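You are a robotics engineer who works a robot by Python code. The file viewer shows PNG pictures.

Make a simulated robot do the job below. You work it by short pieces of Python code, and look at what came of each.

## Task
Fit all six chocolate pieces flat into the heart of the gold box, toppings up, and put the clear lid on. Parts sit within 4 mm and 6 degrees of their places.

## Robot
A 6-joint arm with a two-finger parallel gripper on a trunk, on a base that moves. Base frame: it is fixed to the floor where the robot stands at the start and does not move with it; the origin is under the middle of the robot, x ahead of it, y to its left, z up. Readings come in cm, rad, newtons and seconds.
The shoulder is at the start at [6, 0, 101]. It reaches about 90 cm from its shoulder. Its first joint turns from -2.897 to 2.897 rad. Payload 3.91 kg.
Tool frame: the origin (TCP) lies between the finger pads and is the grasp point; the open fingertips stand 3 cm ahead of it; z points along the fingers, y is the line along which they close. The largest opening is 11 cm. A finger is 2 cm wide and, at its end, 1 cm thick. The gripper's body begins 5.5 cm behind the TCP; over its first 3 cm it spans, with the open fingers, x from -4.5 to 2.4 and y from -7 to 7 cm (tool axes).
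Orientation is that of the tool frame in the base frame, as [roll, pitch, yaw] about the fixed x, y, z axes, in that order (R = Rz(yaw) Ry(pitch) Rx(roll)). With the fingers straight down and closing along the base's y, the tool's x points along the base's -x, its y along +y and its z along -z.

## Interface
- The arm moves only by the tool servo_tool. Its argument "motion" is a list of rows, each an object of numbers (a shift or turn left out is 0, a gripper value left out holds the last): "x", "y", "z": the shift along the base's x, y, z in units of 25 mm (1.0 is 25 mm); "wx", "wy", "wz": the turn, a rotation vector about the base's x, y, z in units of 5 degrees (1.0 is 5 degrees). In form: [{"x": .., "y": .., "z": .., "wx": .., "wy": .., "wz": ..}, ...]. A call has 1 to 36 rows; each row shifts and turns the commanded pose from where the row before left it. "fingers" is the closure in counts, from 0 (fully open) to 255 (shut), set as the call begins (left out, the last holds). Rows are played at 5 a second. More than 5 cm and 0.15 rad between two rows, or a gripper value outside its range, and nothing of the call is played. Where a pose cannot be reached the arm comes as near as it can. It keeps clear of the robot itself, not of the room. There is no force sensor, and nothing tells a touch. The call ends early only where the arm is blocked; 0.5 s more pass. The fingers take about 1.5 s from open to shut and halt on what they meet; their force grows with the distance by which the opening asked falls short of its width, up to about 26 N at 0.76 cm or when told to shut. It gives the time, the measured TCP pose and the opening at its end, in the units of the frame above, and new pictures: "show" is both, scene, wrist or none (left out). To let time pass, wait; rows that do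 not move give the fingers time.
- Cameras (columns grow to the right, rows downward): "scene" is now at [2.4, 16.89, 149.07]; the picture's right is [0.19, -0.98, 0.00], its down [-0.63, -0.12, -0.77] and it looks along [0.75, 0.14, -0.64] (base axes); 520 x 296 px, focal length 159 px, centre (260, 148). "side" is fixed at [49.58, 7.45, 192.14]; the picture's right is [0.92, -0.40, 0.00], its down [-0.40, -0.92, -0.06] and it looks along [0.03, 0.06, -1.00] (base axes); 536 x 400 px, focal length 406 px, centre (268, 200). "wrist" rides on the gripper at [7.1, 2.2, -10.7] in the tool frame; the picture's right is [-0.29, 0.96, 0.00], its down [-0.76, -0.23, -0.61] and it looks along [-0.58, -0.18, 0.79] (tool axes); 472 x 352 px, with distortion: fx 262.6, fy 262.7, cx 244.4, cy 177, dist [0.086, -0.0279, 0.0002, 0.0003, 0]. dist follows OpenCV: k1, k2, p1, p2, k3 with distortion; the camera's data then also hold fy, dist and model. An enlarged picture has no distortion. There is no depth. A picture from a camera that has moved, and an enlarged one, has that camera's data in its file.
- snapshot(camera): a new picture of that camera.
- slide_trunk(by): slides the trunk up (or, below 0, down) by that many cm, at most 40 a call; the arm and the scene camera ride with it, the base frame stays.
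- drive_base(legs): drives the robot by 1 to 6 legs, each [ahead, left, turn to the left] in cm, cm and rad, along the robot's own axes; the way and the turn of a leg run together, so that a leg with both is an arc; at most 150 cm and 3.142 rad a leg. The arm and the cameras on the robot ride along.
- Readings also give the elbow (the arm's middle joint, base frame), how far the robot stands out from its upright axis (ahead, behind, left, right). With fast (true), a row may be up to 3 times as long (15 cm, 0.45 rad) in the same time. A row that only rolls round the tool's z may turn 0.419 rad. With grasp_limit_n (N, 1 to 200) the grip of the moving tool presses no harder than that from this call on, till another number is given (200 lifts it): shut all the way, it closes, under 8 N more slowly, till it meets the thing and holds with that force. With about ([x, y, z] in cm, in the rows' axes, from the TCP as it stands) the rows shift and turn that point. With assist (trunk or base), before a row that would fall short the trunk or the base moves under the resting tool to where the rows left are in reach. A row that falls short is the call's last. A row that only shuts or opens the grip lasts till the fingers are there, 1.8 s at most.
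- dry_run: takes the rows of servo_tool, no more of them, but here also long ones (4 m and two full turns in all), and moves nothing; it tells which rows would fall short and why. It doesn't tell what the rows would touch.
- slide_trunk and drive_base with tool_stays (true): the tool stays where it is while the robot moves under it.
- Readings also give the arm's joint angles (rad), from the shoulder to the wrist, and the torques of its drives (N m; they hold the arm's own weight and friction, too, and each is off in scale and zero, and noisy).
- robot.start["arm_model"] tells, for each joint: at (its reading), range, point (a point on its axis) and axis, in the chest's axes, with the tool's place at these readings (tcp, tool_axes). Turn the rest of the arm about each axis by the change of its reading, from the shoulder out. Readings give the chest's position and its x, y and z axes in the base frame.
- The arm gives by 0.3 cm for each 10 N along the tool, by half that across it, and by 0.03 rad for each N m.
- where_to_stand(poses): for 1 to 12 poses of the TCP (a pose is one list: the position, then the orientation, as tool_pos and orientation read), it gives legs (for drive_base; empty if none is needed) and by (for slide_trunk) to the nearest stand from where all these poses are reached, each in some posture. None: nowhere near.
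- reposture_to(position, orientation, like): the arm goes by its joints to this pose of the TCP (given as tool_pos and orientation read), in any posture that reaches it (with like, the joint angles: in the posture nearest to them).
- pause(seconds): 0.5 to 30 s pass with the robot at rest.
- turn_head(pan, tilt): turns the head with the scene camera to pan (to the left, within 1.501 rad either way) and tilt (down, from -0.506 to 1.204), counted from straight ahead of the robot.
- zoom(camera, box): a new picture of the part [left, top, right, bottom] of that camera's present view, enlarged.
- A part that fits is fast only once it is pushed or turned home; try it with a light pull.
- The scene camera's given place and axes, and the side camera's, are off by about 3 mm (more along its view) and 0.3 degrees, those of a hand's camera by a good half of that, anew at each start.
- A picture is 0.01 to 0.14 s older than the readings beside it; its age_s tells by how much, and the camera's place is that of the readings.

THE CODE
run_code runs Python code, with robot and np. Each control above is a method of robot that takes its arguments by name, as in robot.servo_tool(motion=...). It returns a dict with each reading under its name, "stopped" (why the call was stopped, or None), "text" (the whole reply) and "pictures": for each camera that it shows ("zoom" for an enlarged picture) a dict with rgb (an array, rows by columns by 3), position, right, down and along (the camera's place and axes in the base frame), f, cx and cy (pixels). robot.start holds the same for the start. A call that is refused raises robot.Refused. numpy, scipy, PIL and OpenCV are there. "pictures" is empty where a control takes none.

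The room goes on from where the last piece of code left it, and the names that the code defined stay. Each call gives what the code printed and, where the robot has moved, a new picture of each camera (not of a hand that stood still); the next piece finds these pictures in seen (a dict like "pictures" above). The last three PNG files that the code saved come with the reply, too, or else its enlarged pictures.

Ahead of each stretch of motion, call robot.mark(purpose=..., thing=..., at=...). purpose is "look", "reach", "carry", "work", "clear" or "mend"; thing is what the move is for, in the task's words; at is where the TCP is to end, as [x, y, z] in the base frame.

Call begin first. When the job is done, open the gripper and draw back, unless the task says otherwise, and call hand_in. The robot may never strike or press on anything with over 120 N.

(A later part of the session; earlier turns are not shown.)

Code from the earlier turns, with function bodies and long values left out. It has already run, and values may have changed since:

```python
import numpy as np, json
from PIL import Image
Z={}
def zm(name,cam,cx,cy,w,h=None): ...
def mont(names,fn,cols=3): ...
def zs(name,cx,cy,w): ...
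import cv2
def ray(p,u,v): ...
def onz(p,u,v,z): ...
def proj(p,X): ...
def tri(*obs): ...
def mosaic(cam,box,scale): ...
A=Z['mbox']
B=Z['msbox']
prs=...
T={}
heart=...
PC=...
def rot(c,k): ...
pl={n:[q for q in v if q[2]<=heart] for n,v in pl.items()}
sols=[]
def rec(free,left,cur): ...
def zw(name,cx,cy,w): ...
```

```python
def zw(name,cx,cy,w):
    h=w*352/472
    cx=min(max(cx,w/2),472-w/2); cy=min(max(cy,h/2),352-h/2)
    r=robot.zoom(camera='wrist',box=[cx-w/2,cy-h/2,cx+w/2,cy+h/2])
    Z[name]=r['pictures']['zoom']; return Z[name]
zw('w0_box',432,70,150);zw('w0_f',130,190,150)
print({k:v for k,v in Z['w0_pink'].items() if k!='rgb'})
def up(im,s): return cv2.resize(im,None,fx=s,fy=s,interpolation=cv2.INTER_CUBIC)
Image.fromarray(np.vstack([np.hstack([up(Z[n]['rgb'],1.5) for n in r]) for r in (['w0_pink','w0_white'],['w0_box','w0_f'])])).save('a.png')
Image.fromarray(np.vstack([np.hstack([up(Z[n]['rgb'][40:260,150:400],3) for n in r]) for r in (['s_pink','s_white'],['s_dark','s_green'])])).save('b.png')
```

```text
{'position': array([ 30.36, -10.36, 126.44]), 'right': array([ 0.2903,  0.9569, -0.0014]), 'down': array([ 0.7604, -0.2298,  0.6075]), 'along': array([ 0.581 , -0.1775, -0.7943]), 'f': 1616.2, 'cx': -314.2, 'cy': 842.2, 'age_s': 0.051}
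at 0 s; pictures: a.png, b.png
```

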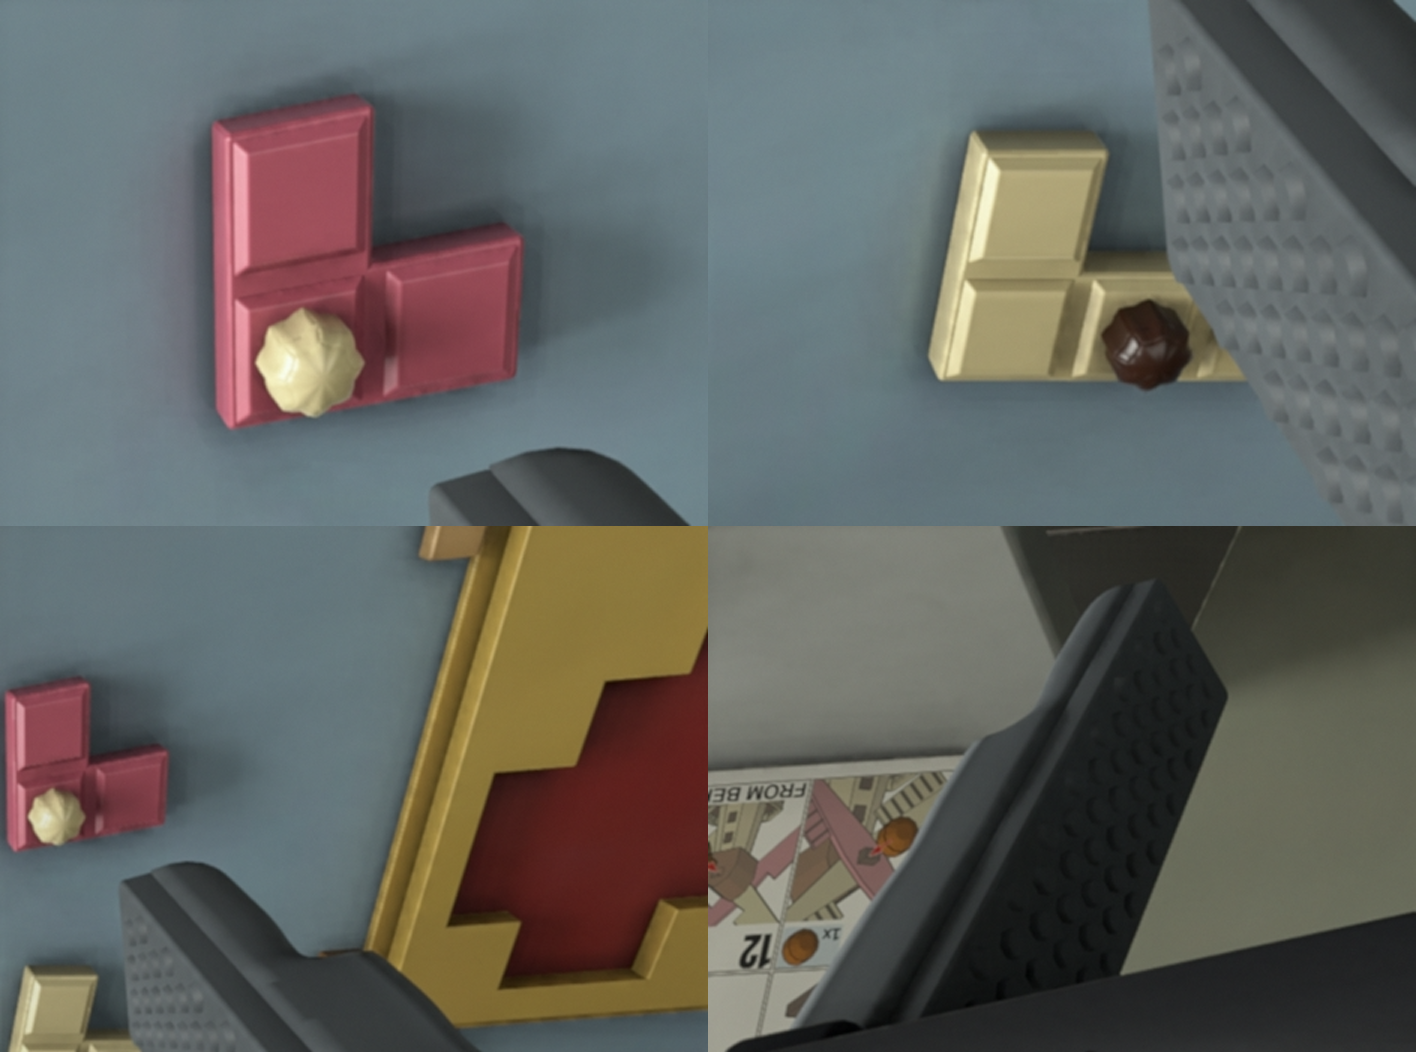

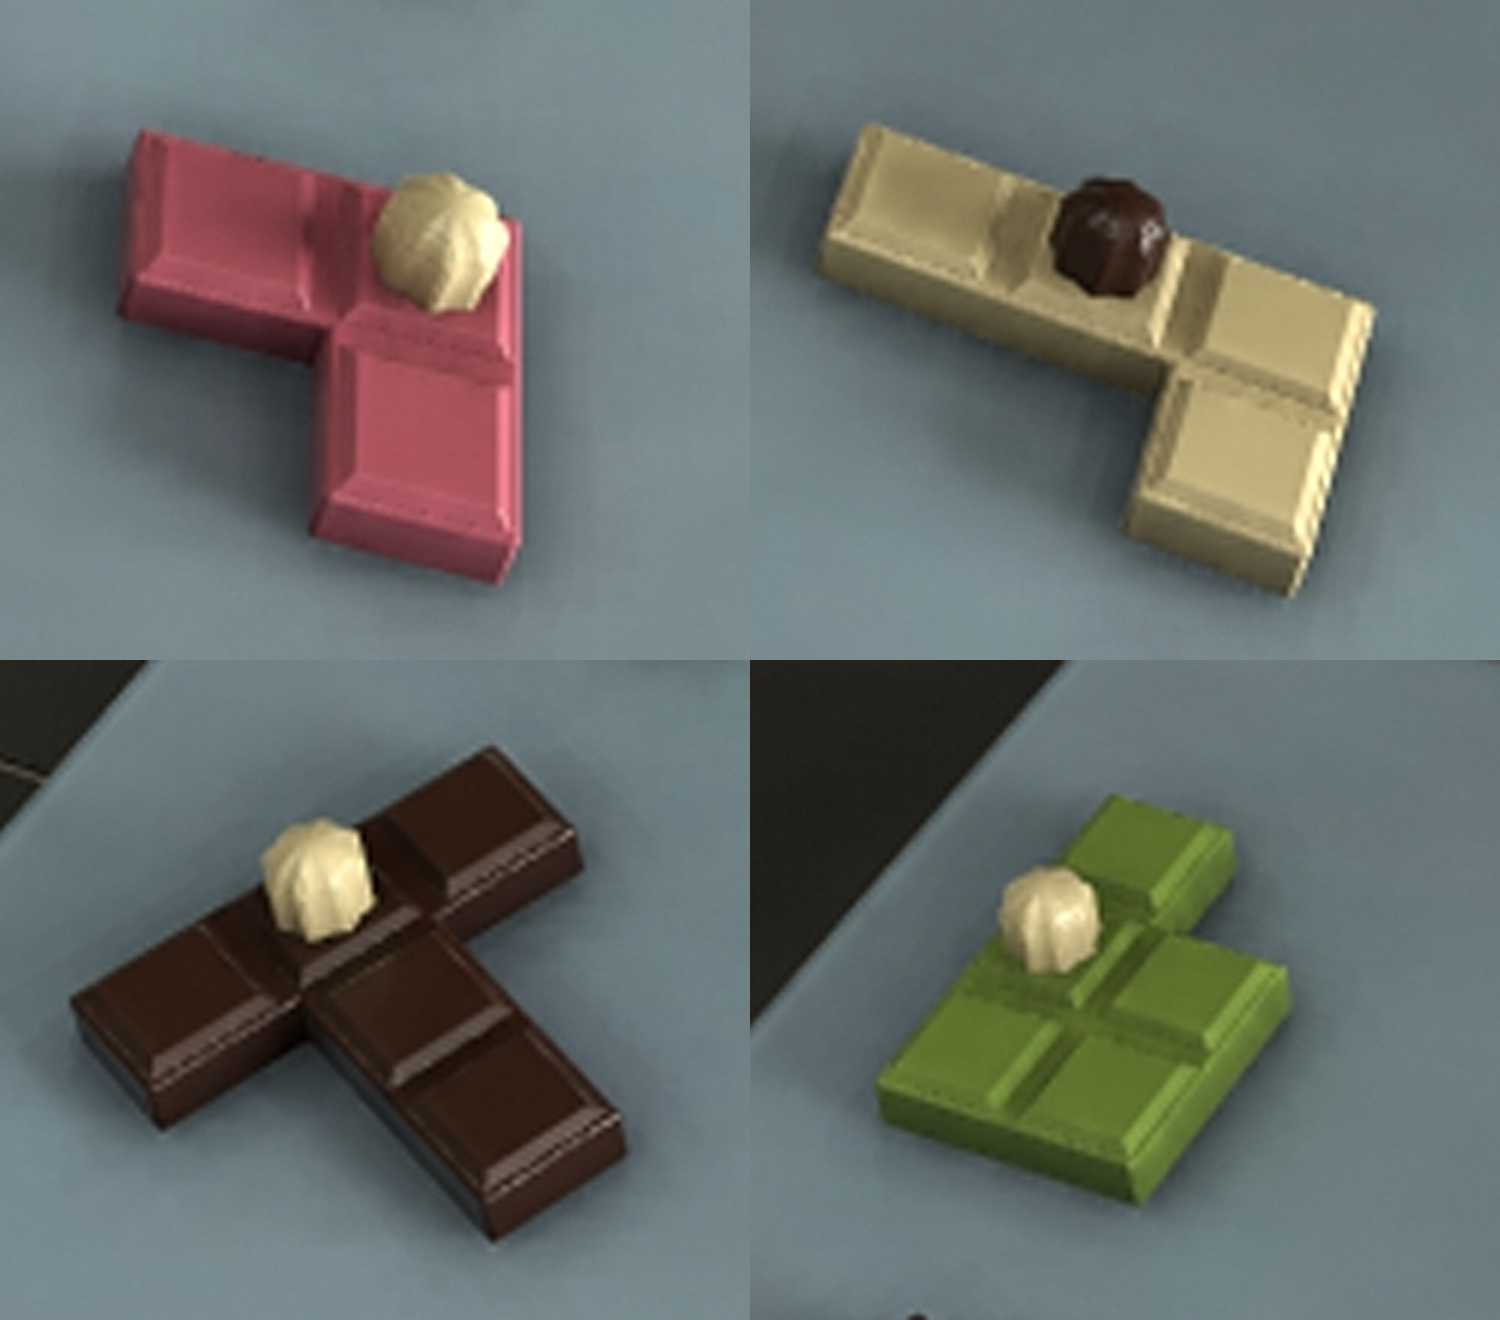

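```python
from scipy.spatial.transform import Rotation as Rot
from scipy.optimize import least_squares
from scipy.ndimage import map_coordinates, gaussian_filter
def outline(cells):
    """CCW polygon of the polyomino: list of (corner in cell units, inward diagonal)"""
    cs=set(cells); E={}
    for x,y in cs:
        if (x,y-1) not in cs: E[(x-.5,y-.5)]=(x+.5,y-.5)
        if (x+1,y) not in cs: E[(x+.5,y-.5)]=(x+.5,y+.5)
        if (x,y+1) not in cs: E[(x+.5,y+.5)]=(x-.5,y+.5)
        if (x-1,y) not in cs: E[(x-.5,y+.5)]=(x-.5,y-.5)
    p=min(E); L=[p]
    while E[L[-1]]!=p: L.append(E[L[-1]])
    L=np.array(L); V=[];D=[]
    for i in range(len(L)):
        a=L[i]-L[i-1]; b=L[(i+1)%len(L)]-L[i]
        if abs(a@b)<.5: V.append(L[i]); D.append(np.array([-a[1],a[0]])+np.array([-b[1],b[0]]))
    return np.array(V),np.array(D)
OUT={n:outline(c) for n,c in PC.items()}; OUT['heart']=outline(heart)
def R2(t): return np.array([[np.cos(t),-np.sin(t)],[np.sin(t),np.cos(t)]])
def place(xy,z,pose): 
    q=np.atleast_2d(xy)@R2(pose[2]).T+np.array(pose[:2]); return np.c_[q,np.full(len(q),z)]
def corr(p,d):
    M=np.array([p['right'],p['down'],p['along']]).T
    M=Rot.from_matrix(M).as_matrix()
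    N=M@Rot.from_rotvec(d[3:]).as_matrix()
    q=dict(p); q['position']=np.array(p['position'])+M@d[:3]; q['right'],q['down'],q['along']=N.T
    return q
G=dict(side=np.zeros(6),scene=np.zeros(6),wrist=np.zeros(6),z0=np.array([86.0]),zb=np.array([87.2]),zf=np.array([86.4]),P=np.array([2.36]),c=np.array([.05]),g=np.array([.06]),h=np.array([.85]),
 bo=np.array([8.28,9.42]),box=np.array([50.0,19.06,np.radians(-12.3)]))
for n,(x,y,t) in dict(dark=(50.18,47.02,-36),green=(61.06,46.45,-12.8),orange=(77.48,11.26,15.5),brown=(66.1,-1.93,-32.5),white=(55.19,-.67,-17.5),pink=(45.58,-1.87,-6.5)).items(): G[n]=np.array([x,y,np.radians(t)])
def rings(obj,G):
    P=G['P'][0]
    if obj=='box':
        V,D=OUT['heart']; h=(V-[2.5,0])*P-D*G['c'][0]
        a,b=G['bo']; o=np.array([[-a,-b],[a,-b],[a,b],[-a,b]])
        return dict(ht=place(h,G['zb'][0],G['box']),hf=place(h,G['zf'][0],G['box']),ot=place(o,G['zb'][0],G['box']))
    V,D=OUT[obj]; v=V*P+D*G['g'][0]
    return dict(b=place(v,G['z0'][0],G[obj]),t=place(v,G['z0'][0]+G['h'][0],G[obj]))
def prism_mask(p,lo,hi,shape,m=None):
    m=np.zeros(shape[:2],np.uint8) if m is None else m
    a=proj(p,lo);b=proj(p,hi)
    f=lambda q: cv2.fillPoly(m,[np.round(np.clip(q,-2e4,2e4)*8).astype(np.int32)],255,shift=3)
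    f(a);f(b)
    for i in range(len(a)): f(np.array([a[i-1],a[i],b[i],b[i-1]]))
    return m
circ=np.array([[np.cos(t),np.sin(t)] for t in np.linspace(0,2*np.pi,16,endpoint=False)])
def at(m,q):
    q=np.round(q).astype(int)
    if not(0<=q[0]<m.shape[1] and 0<=q[1]<m.shape[0]): return 255
    return m[q[1],q[0]]
def edge1d(F,q,n,w,sign):
    s=np.arange(-w,w+.01,.25); t=np.array([-n[1],n[0]])
    pr=np.mean([map_coordinates(F,[(q[1]+s*n[1]+k*t[1]),(q[0]+s*n[0]+k*t[0])],order=1) for k in(-2,-1,0,1,2)],0)
    g=np.gradient(pr,.25); g=np.abs(g) if sign==0 else g*sign
    i=np.argmax(g)
    if i<2 or i>len(s)-3: return None
    lo=i;hi=i
    while lo>0 and g[lo-1]>.6*g[i]: lo-=1
    while hi<len(s)-1 and g[hi+1]>.6*g[i]: hi+=1
    wv=g[lo:hi+1]-.6*g[i]
    if wv.sum()<=0: return None
    return (s[lo:hi+1]*wv).sum()/wv.sum(), g[i]
PO=-0.5  # pixel-centre offset: array index = coordinate + PO
def feats(p):
    if '_F' not in p:
        im=p['rgb'].astype(float)
        sm=lambda a: gaussian_filter(a,1.0)
        p['_F']=dict(rb=sm(im[...,0]-im[...,2]),g=sm(im[...,1]),lum=sm(im.mean(2)))
    return p['_F']
def measure(vn,obj,G,wcm=.25):
    p0=Z[vn]; p=corr(p0,G[p0['cam']]); R=rings(obj,G); C=p['position']; F=feats(p0); out=[]
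    sh=p0['rgb'].shape; occ=p0.get('occ',np.zeros(sh[:2],np.uint8)).copy(); cand=[]
    if obj=='box':
        m=np.zeros(sh[:2],np.uint8); cv2.fillPoly(m,[np.round(proj(p,R['ht'])).astype(np.int32)],255)
        for i in range(len(R['ht'])):
            a,b=R['ht'][i-1],R['ht'][i]; d=b-a; n=np.array([d[1],-d[0],0]); n/=np.linalg.norm(n)
            v=(C-a)/np.linalg.norm(C-a)
            if n@v>0.0: cand.append(('ht',i,n,'g',1))
            elif n@v<-.2: cand+=[('ht',i,n,'g',1),('hf',i,n,'g',1)]
        for i in range(4):
            a,b=R['ot'][i-1],R['ot'][i]; d=b-a; n=np.array([d[1],-d[0],0]); n/=np.linalg.norm(n)
            v=(C-a)/np.linalg.norm(C-a)
            if n@v<-0.02 or n@v>.3: cand.append(('ot',i,n,'g',-1))
    else:
        m=prism_mask(p,R['b'],R['t'],sh)
        zt=R['t'][0,2]
        prism_mask(p,place(circ*.9,zt,G[obj]),place(circ*.8,zt+1.5,G[obj]),sh,occ)
        for i in range(len(R['b'])):
            a,b=R['b'][i-1],R['b'][i]; d=b-a; n=np.array([d[1],-d[0],0]); n/=np.linalg.norm(n)
            v=(C-a)/np.linalg.norm(C-a)
            if n@v>0: cand.append(('b',i,n,'rb',-1))
            elif n@v>-.55: cand.append(('t',i,n,'rb',-1))
    for r,i,n,f,sg in cand:
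        a,b=R[r][i-1],R[r][i]; L=np.linalg.norm(b-a)
        for t in np.linspace(.3/L,1-.3/L,max(3,int(L/.45))):
            X=a+(b-a)*t; q,q2,q3=proj(p,[X,X+(b-a)/L*.1,X+n*.1])
            e=(q2-q)/np.linalg.norm(q2-q); nn=np.array([e[1],-e[0]]); nn*=np.sign(nn@(q3-q))
            sc=p['f']/((X-C)@p['along']); w=max(2.5,wcm*sc)
            if any(at(occ,q+k*w*nn) for k in(-1.3,0,1.3)): continue
            if obj!='box' and (at(m,q+nn*max(2,.06*sc)) or at(m,q+nn*w*1.3)): continue
            if r=='hf' and not(at(m,q+nn*2) and at(m,q-nn*w)): continue
            res=edge1d(F[f],q+PO,nn,w,sg)
            if res is None or res[1]*sc<25: continue
            out.append((r,i,t,*(q+res[0]*nn),*nn,sc))
    return out
def pack(ms):
    D={}
    for r in set(m[0] for m in ms): D[r]=np.array([m[1:] for m in ms if m[0]==r],float)
    return D
def resid(vn,obj,D,G):
    p=corr(Z[vn],G[Z[vn]['cam']]); R=rings(obj,G); o=[]
    for r,A in D.items():
        i=A[:,0].astype(int); X=R[r][i-1]+(R[r][i]-R[r][i-1])*A[:,1:2]
        o.append(((proj(p,X)-A[:,2:4])*A[:,4:6]).sum(1)/A[:,6])
    return np.concatenate(o) if o else np.zeros(0)
PRI=dict(side=np.array([.3,.3,.6,.005,.005,.005]),scene=np.array([.3,.3,.6,.005,.005,.005]),wrist=np.array([.17,.17,.3,.003,.003,.003]))
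SIG=dict(side=.04,scene=.05,wrist=.03)
def fit(pairs,free,G,wins=(.35,.2,.12),verbose=True):
    G={k:v.copy() for k,v in G.items()}
    for wcm in wins:
        M=[(vn,o,pack(measure(vn,o,G,wcm))) for vn,o in pairs]
        def un(x):
            H=dict(G);k=0
            for n in free: H[n]=x[k:k+len(G[n])]; k+=len(G[n])
            return H
        def fun(x):
            H=un(x)
            r=[resid(vn,o,D,H)/SIG[Z[vn]['cam']] for vn,o,D in M]
            r=[np.sign(a)*np.sqrt(np.log1p(a*a))*.6 for a in r]
            return np.concatenate(r+[H[n]/PRI[n] for n in free if n in PRI])
        s=least_squares(fun,np.concatenate([G[n] for n in free]),x_scale='jac'); G=un(s.x)
    if verbose:
        for vn,o,D in M:
            r=resid(vn,o,D,G); print(vn,o,len(r),'mad %.3f'%np.median(np.abs(r)) if len(r) else '',end=' | ')
        print()
        for n in free: print(n,np.round(G[n],4) if n in PRI else (np.round([G[n][0],G[n][1],np.degrees(G[n][2])],3) if len(G[n])==3 else G[n].round(3)))
    return G,M
def draw(vn,objs,G,M=None,s=2):
    p=corr(Z[vn],G[Z[vn]['cam']]); im=up(Z[vn]['rgb'],s).copy()
    for o in objs:
        for r,X in rings(o,G).items():
            cv2.polylines(im,[np.round(((proj(p,X)+PO+.5)*s-.5)*8).astype(np.int32)],True,(0,255,255),1,cv2.LINE_AA,shift=3)
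    for v,o,D in (M or []):
        if v==vn:
            for A in D.values():
                for a in A: cv2.circle(im,tuple(np.round((a[2:4]+PO+.5)*s-.5).astype(int)),1,(255,255,0),-1)
    return im
for n in list(Z):
    Z[n]['cam']='wrist' if n.startswith('w0') else 'scene' if n.startswith('s_') or n=='msbox' else 'side'
def polyocc(vn,polys):
    m=np.zeros(Z[vn]['rgb'].shape[:2],np.uint8)
    for q in polys: cv2.fillPoly(m,[np.array(q,np.int32)],255)
    Z[vn]['occ']=m
polyocc('w0_white',[[(285,0),(305,190),(420,352),(472,352),(472,0)]])
polyocc('w0_box',[[(75,230),(130,215),(200,275),(260,275),(320,340),(320,352),(75,352)]])
pairs=[(n,n) for n in PC]+[('s_'+n,n) for n in PC]+[('mbox','box'),('msbox','box')]
G1,M=fit(pairs,['side','scene','z0','zb','zf','P','c','g','h','bo','box']+list(PC),G,wins=(.4,.3,.2,.12))
Image.fromarray(np.vstack([np.hstack([draw(n,[n],G1,M,2)[100:700,250:850] for n in r]) for r in (['dark','green','orange'],['brown','white','pink'])])).save('a.png')
Image.fromarray(draw('msbox',['box'],G1,M,1)).save('b.png')
Image.fromarray(np.hstack([draw('w0_pink',['pink'],G1,M,2),draw('w0_box',['box'],G1,M,2)])).save('c.png')
```

```text
dark dark 46 mad 0.004 | green green 46 mad 0.004 | orange orange 60 mad 0.003 | brown brown 47 mad 0.006 | white white 50 mad 0.003 | pink pink 40 mad 0.009 | s_dark dark 42 mad 0.006 | s_green green 33 mad 0.006 | s_orange orange 37 mad 0.004 | s_brown brown 42 mad 0.007 | s_white white 35 mad 0.006 | s_pink pink 21 mad 0.017 | mbox box 155 mad 0.004 | msbox box 302 mad 0.008 | 
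side [ 0.0127 -0.0859  0.1646 -0.0014 -0.0007  0.0012]
scene [ 0.066   0.0111 -0.2756 -0.0027 -0.0033  0.0038]
z0 [85.46]
zb [86.7]
zf [85.838]
P [2.38]
c [0.043]
g [0.062]
h [0.836]
bo [8.311 9.485]
box [ 49.933  19.151 -12.272]
dark [ 50.082  47.395 -36.992]
green [ 61.019  46.743 -12.117]
orange [77.643 11.28  16.625]
brown [ 66.2    -2.052 -33.541]
white [ 55.158  -0.784 -16.851]
pink [45.43  -1.944 -6.155]
at 0 s; pictures: a.png, b.png, c.png
```

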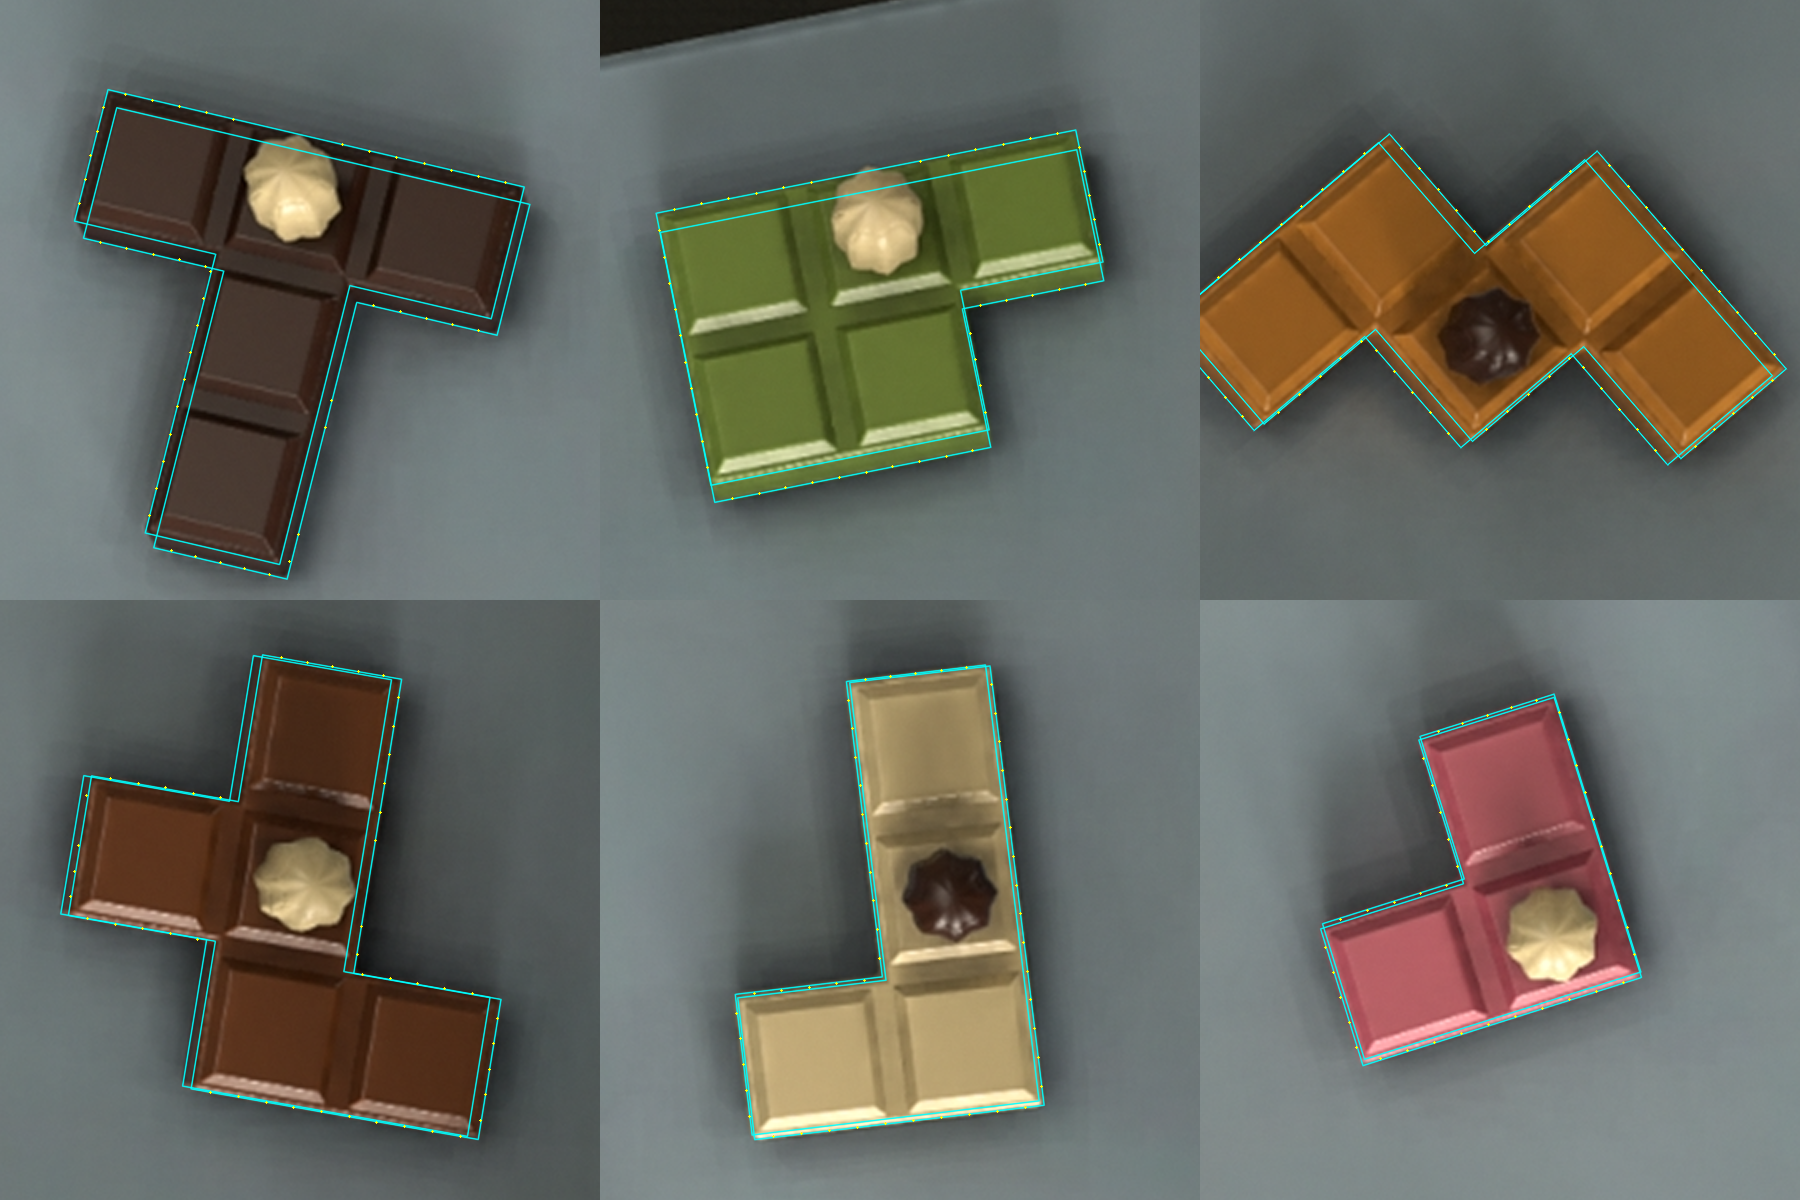

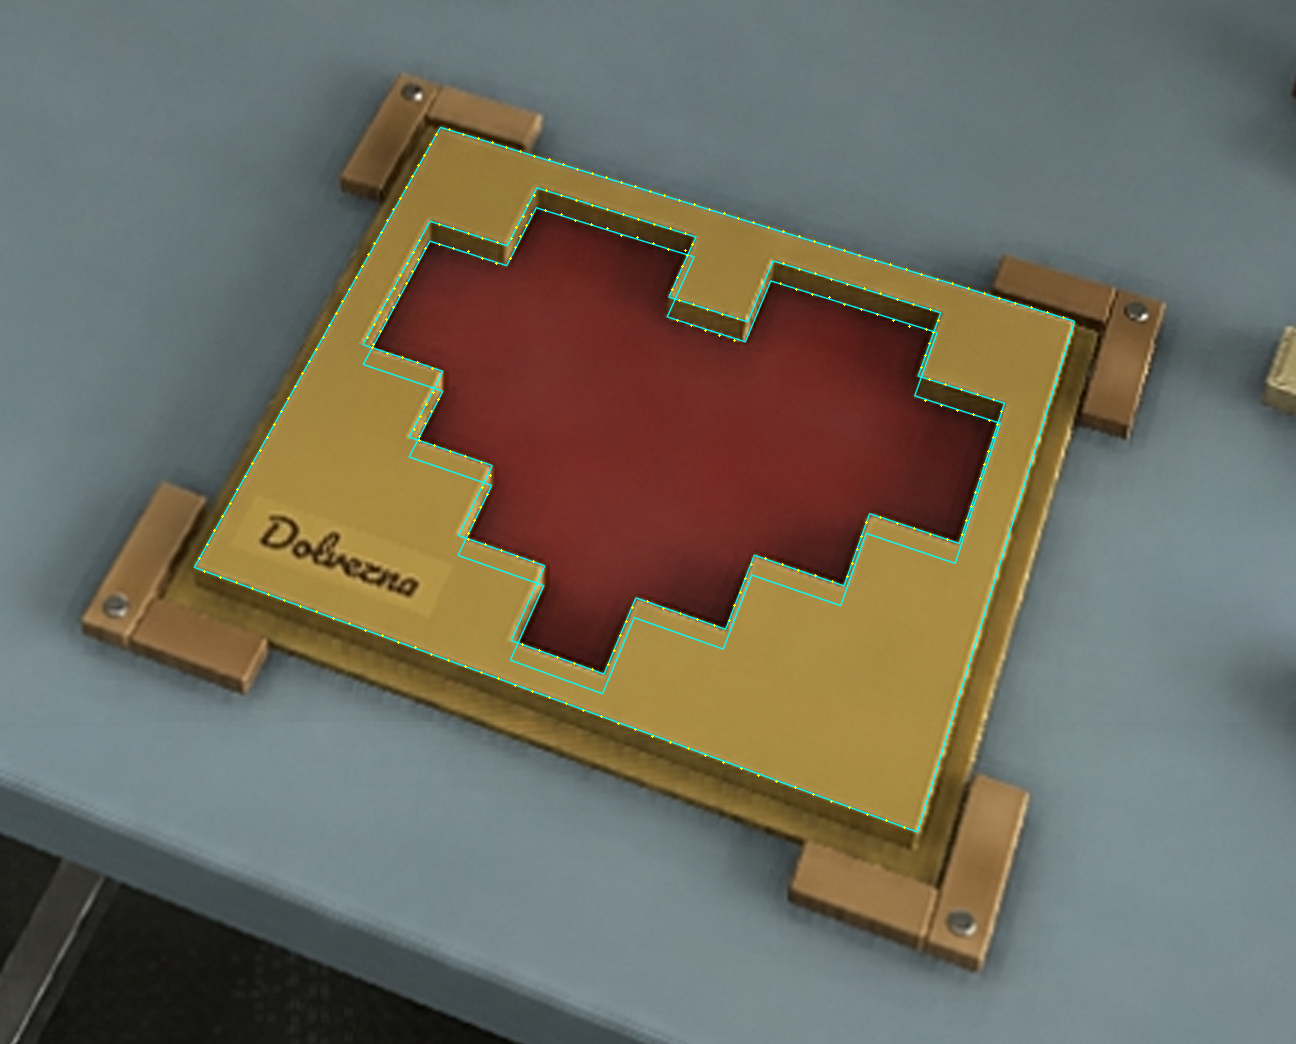

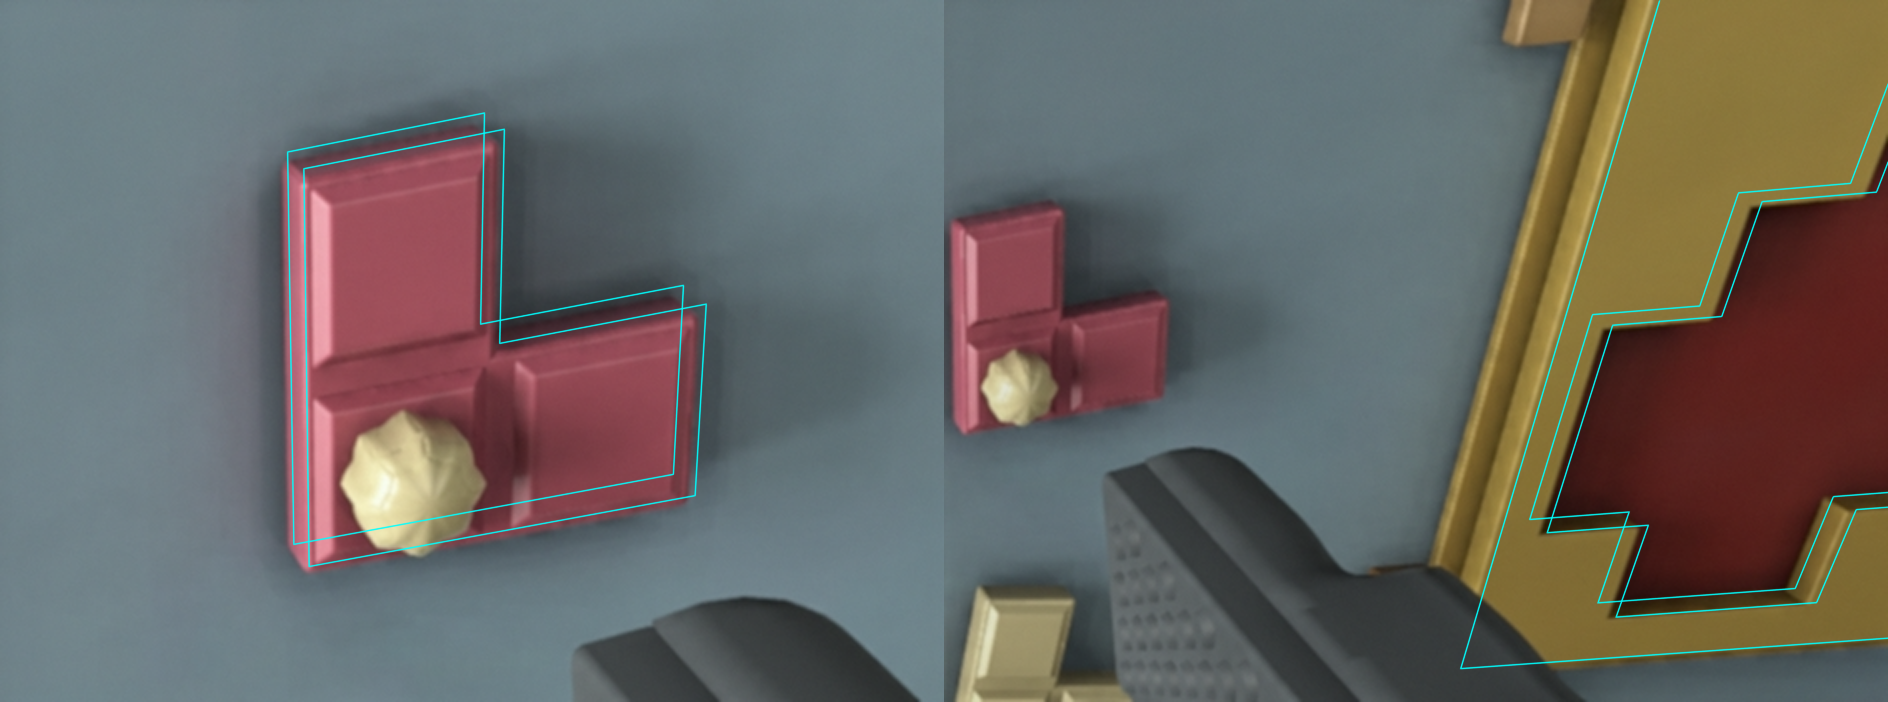

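```python
pairs0=pairs+[('w0_pink','pink'),('w0_white','white'),('w0_box','box')]
G2,M=fit(pairs0[-3:],['wrist'],G1,wins=(.4,.3,.2),verbose=False)
FREE=['side','scene','wrist','z0','zb','zf','P','c','g','h','bo','box']+list(PC)
G2,M=fit(pairs0,FREE,G2,wins=(.2,.12))
cz=lambda n,G: corr(Z[n],G[Z[n]['cam']])
for n,a,b in [('dark',(272,141),(256,101)),('green',(800-536,155),(770-520,117)),('brown',(277,592-400),(259,422-296)),('pink',(1374-1072,618-400),(1339-1040,405-296))]:
    X,e=tri((cz(n,G2),*a),(cz('s_'+n,G2),*b)); print(n,X.round(2),np.round(e,2))
print(tri((cz('pink',G2),302,218),(cz('w0_pink',G2),213,246)))
Z['mlid']=mosaic('side',[278,38,374,142],10); Z['mlid']['cam']='side'
Z['mslid']=mosaic('scene',[230,126,280,164],24); Z['mslid']['cam']='scene'
Image.fromarray(Z['mlid']['rgb']).save('a.png');Image.fromarray(Z['mslid']['rgb']).save('b.png')
def Tof(r): return np.array(r['tool_pos'],float),Rot.from_euler('xyz',r['orientation']).as_matrix()
p0,R0=Tof(robot.start)
ims=[]
for vn,sy in (('w0_f',-1),('w0_box',1)):
    im=up(Z[vn]['rgb'],2).copy()
    X=np.array([[1,5.51*sy,-3],[1,5.51*sy,3],[-1,5.51*sy,3],[-1,5.51*sy,-3],[-1,5.51*sy,3],[-1,6.51*sy,3],[1,6.51*sy,3],[1,5.51*sy,3]])@R0.T+p0
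    cv2.polylines(im,[np.round(proj(cz(vn,G2),X)*2*8).astype(np.int32)],False,(0,255,255),1,cv2.LINE_AA,shift=3); ims.append(im)
Image.fromarray(np.hstack(ims)).save('c.png')
```

```text
dark dark 46 mad 0.006 | green green 46 mad 0.007 | orange orange 60 mad 0.004 | brown brown 45 mad 0.006 | white white 50 mad 0.004 | pink pink 40 mad 0.008 | s_dark dark 41 mad 0.007 | s_green green 33 mad 0.005 | s_orange orange 37 mad 0.008 | s_brown brown 42 mad 0.008 | s_white white 35 mad 0.004 | s_pink pink 20 mad 0.010 | mbox box 156 mad 0.008 | msbox box 296 mad 0.013 | w0_pink pink 36 mad 0.004 | w0_white white 30 mad 0.004 | w0_box box 119 mad 0.012 | 
side [ 0.0811 -0.054   0.1274  0.0002 -0.0003  0.0009]
scene [ 0.055   0.1404 -0.2254 -0.0022 -0.0044  0.004 ]
wrist [ 0.0206  0.0211 -0.0762  0.0014  0.0001  0.0006]
z0 [85.116]
zb [86.351]
zf [85.522]
P [2.388]
c [0.029]
g [0.063]
h [0.872]
bo [8.343 9.561]
box [ 50.083  19.245 -12.247]
dark [ 50.23   47.627 -36.978]
green [ 61.209  46.978 -12.064]
orange [77.903 11.384 16.652]
brown [ 66.413  -2.001 -33.535]
white [ 55.335  -0.734 -16.896]
pink [45.578 -1.889 -6.238]
dark [50.28 47.46 87.46] [0.03 0.03]
green [61.22 46.88 87.38] [0. 0.]
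brown [66.3  -1.9  87.45] [0.03 0.03]
pink [45.62 -1.85 87.39] [0.01 0.01]
(array([45.58719128, -1.85265047, 87.12878431]), [np.float64(0.037545492849760755), np.float64(0.0375454928497567)])
at 0 s; pictures: a.png, b.png, c.png
```

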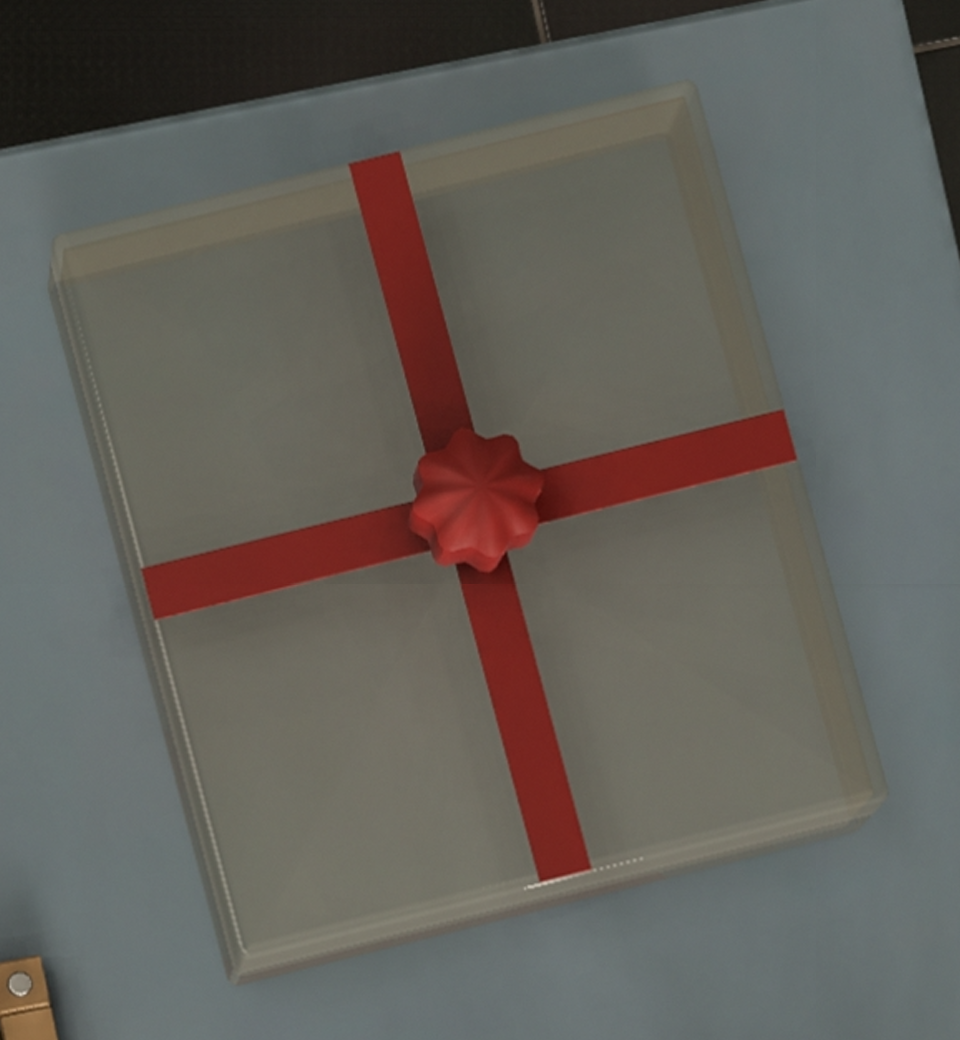

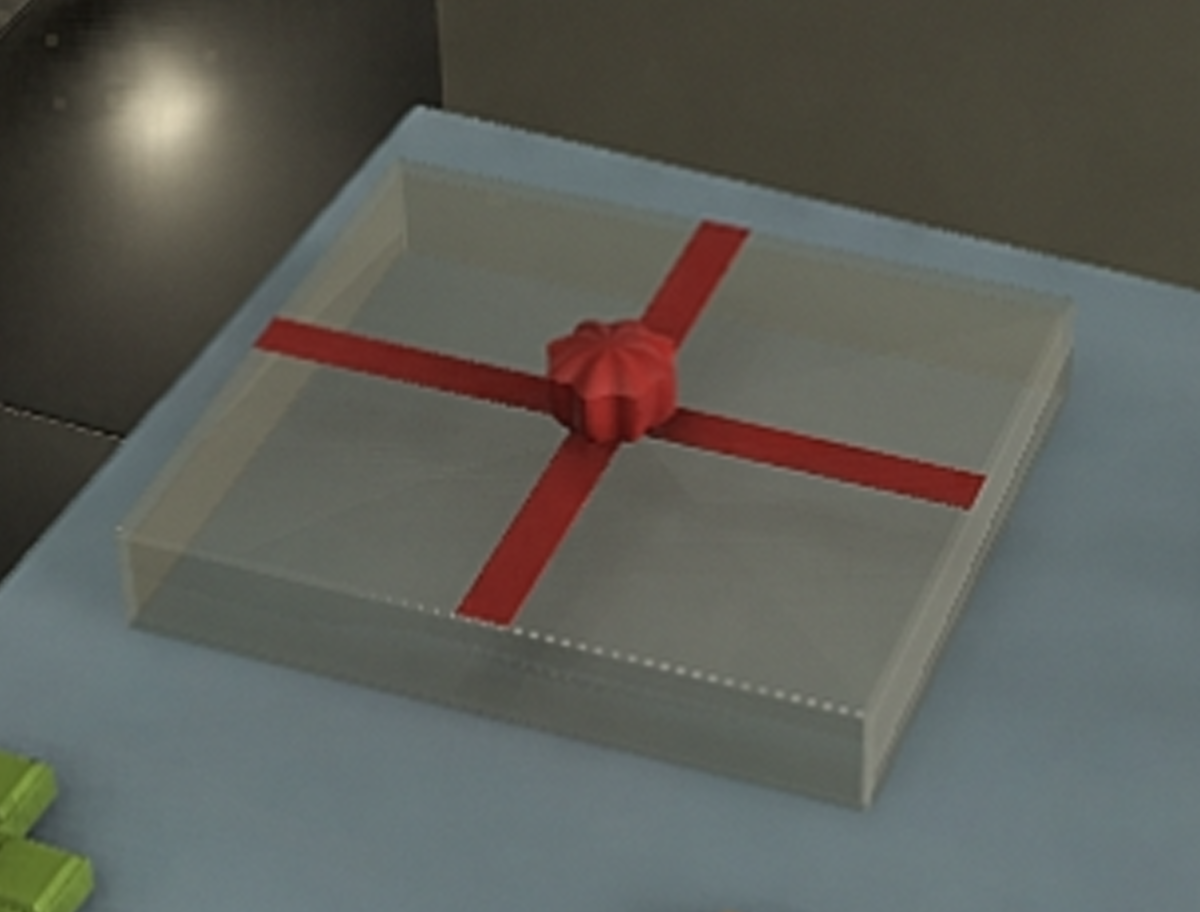

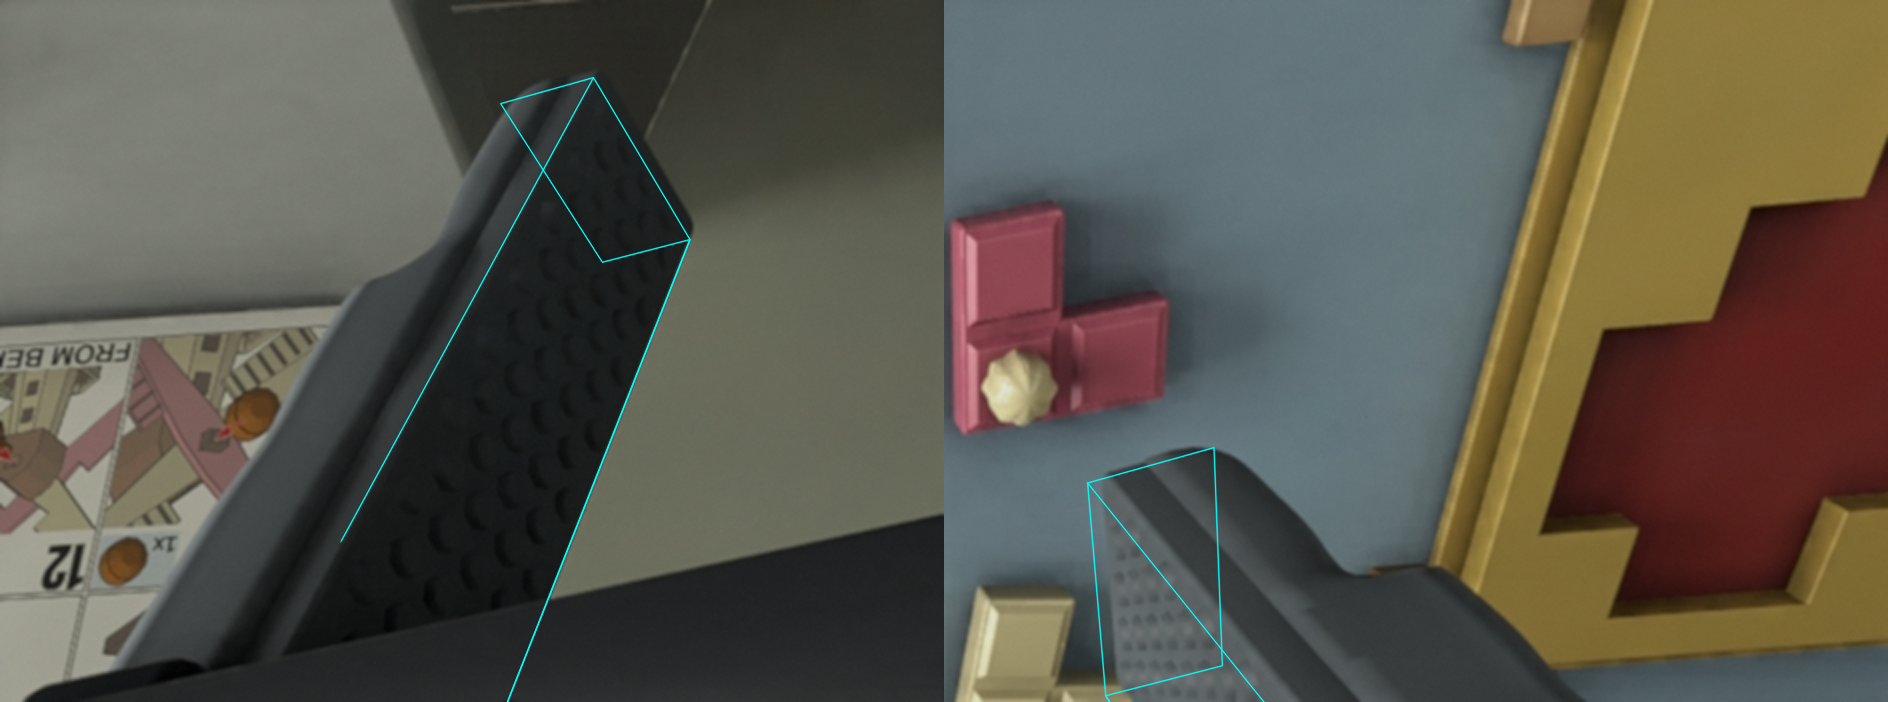

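```python
A=cz('mlid',G2);B=cz('mslid',G2)
LP={'r1':((350,164),(254,346)),'r2':((400,152),(276,318)),'r3':((784,410),(706,219)),'r4':((796,459),(750,231)),'r5':((591,869),(986,478)),'r6':((540,881),(971,508)),'r7':((154,618),(506,625)),'r8':((142,569),(455,612)),'knob':((478,488),(610,338)),'cTL':((55,238),(118,530)),'cTR':((693,82),(402,159)),'cBR':((886,798),(1074,298)),'cBL':((243,955),(866,714)),'bBL':((233,984),(868,808))}
for k,(a,b) in LP.items():
    X,e=tri((A,*a),(B,*b)); T[k]=X; print(k,X.round(2),np.round(e,2))
print(np.mean([T['r%d'%i] for i in range(1,9)],0))
S=corr(robot.start['pictures']['side'],G2['side'])
for u,v in[(174,73),(368,37),(423,283),(219,322)]: print('table',onz(S,u,v,85.2).round(1))
r=robot.zoom(camera='scene',box=[150,150,406,296]); Z['legs']=r['pictures']['zoom']
Image.fromarray(up((255*(Z['legs']['rgb']/255.)**.6).astype(np.uint8),2)).save('a.png')
r=robot.zoom(camera='side',box=[60,170,368,400]); Z['legs2']=r['pictures']['zoom']
Image.fromarray(up((255*(Z['legs2']['rgb']/255.)**.6).astype(np.uint8),2)).save('b.png')
def ori(psi): return list(Rot.from_matrix(Rot.from_euler('z',psi,degrees=True).as_matrix()@np.diag([-1.,1,-1])).as_euler('xyz'))
poses=[[78,11.4,89.3]+ori(0),[78,11.4,96]+ori(0),[*T['knob'][:2],92]+ori(0),[*T['knob'][:2],98]+ori(0),[45.6,-1.9,89.3]+ori(0),[50,47.6,89.3]+ori(0),[46,18,89.5]+ori(0)]
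print(robot.where_to_stand(poses=[[float(a) for a in p] for p in poses])['text'])
```

```text
r1 [78.4  43.98 88.4 ] [0.03 0.03]
r2 [79.74 43.77 88.36] [0.03 0.03]
r3 [86.08 33.4  88.45] [0.01 0.01]
r4 [85.86 32.13 88.36] [0.02 0.02]
r5 [76.54 24.39 88.29] [0.02 0.02]
r6 [75.17 24.6  88.4 ] [0.01 0.01]
r7 [68.81 34.95 88.39] [0.03 0.03]
r8 [69.05 36.27 88.4 ] [0.03 0.03]
knob [77.28 34.12 90.82] [0.05 0.05]
cTL [70.51 45.21 88.43] [0.01 0.01]
cTR [87.55 42.37 88.35] [0.02 0.02]
cBR [84.27 23.05 88.44] [0.06 0.06]
cBL [67.36 25.96 88.29] [0.05 0.05]
bBL [67.31 25.86 85.31] [0.03 0.03]
[77.45478126 34.18551587 88.38096392]
table [42.9 55.3 85.2]
table [94.9 43.5 85.2]
table [ 80.7 -22.1  85.2]
table [ 28.2 -10.1  85.2]
legs: [[15.0, 30.0, 0.0], [0.0, 0.0, -0.262]]
by: 10.0
at 0 s; pictures: scene, wrist, side, a.png, b.png
```

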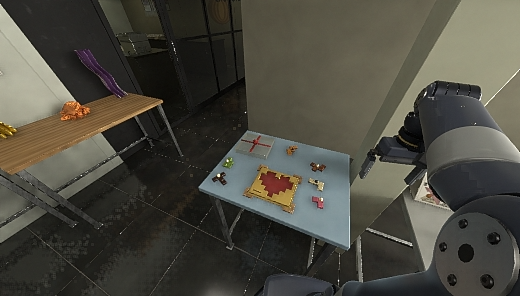

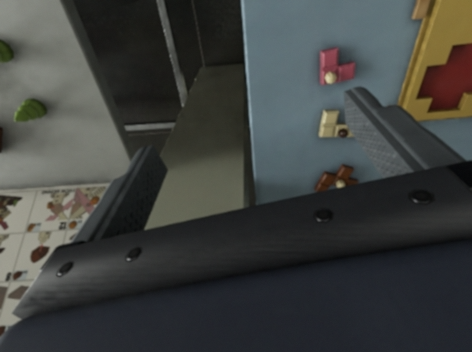

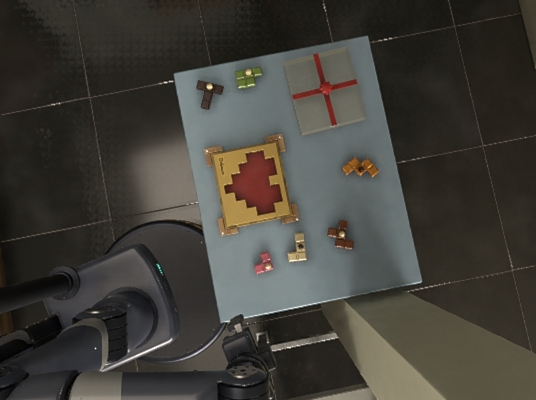

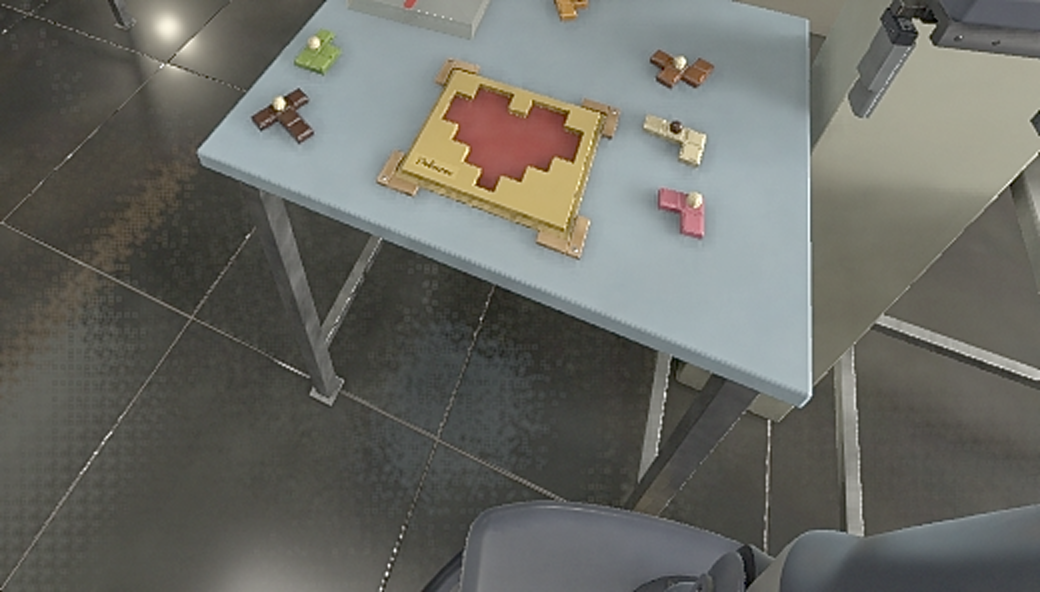

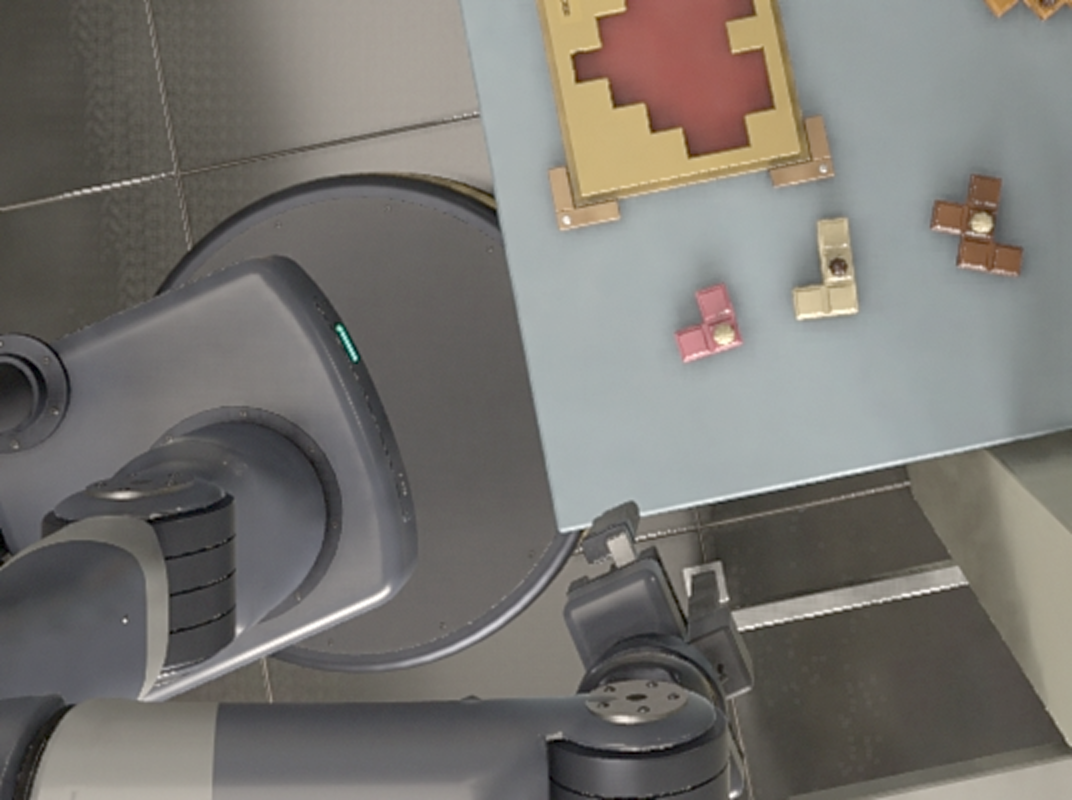

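```python
Z['legs2']['cam']='side'; Z['legs']['cam']='scene'
S=cz('legs2',G2); Sc=cz('legs',G2)
for u,v in[(415,560),(385,420),(290,262),(395,595)]:
    print([onz(S,u/2,v/2,z).round(1) for z in (70,78,84)])
print('left foot',onz(Sc,327/2,392/2,0).round(1),'foot seen from above',onz(S,705/2,580/2,0).round(1))
print('right leg',[onz(Sc,735/2,390/2,z).round(1) for z in (75,80)],[onz(Sc,650/2,505/2,z).round(1) for z in (0,20,30)])
print(tri((Sc,480/2,512/2),(S,283/2,258/2)))
th=-0.215
V=np.array([[np.sin(th),-(1-np.cos(th))],[1-np.cos(th),np.sin(th)]])/th
leg=np.linalg.solve(V,[10,26]); print(leg)
```

```text
[array([ 13.3, -10.3,  70. ]), array([15.7, -9.1, 78. ]), array([17.5, -8.2, 84. ])]
[array([15.5,  1.6, 70. ]), array([17.7,  1.9, 78. ]), array([19.4,  2.2, 84. ])]
[array([13.2, 17.2, 70. ]), array([15.6, 16.6, 78. ]), array([17.4, 16.1, 84. ])]
[array([ 10.6, -12.3,  70. ]), array([ 13.2, -11. ,  78. ]), array([ 15.1, -10. ,  84. ])]
left foot [45.8 51.2  0. ] foot seen from above [ 26.9 -38.3   0. ]
right leg [array([31.8, -7.3, 75. ]), array([29.8, -5.6, 80. ])] [array([ 39. , -13.4,   0. ]), array([34. , -9.4, 20. ]), array([31.6, -7.3, 30. ])]
(array([15.95589885, 16.92039467, 80.50618106]), [np.float64(0.05090425009410773), np.float64(0.05090425009410402)])
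[ 7.16644946 26.97476859]
at 0 s; pictures: none, as the robot has not moved
```

```python
robot.mark(purpose='reach',thing='brown chocolate piece',at=[66.4,-2.0,89.4])
r=robot.drive_base(legs=[[7.17,26.97,-0.215]])
print(r['text']); last=r
```

```text
t: 2.2
tool_pos: [43.88, 5.77, 115.73]
orientation: [-3.141, 0.0, 2.922]
width: 11.02
joint angles: [0.38, 0.086, 0.0, 1.435, 0.0, 1.623, -0.38]
joint torques: [0.39, -10.05, -0.41, -5.29, 0.09, 0.11, 0.0]
elbow: [16.19, 24.68, 137.45]
trunk travel left (down, up): [-45.0, 14.0]
robot x, y, heading: [9.86, 26.05, -0.222]
stands out: [42.4, 29.6, 29.6, 29.6]
chest position: [10.13, 26.03, 101.0]
chest axes: [[0.9757, -0.2189, -0.0002], [0.2189, 0.9757, -0.0003], [0.0003, 0.0003, 1.0]]
head pan, tilt: [0.187, 0.695]
at 2 s; pictures: scene, wrist, side
```

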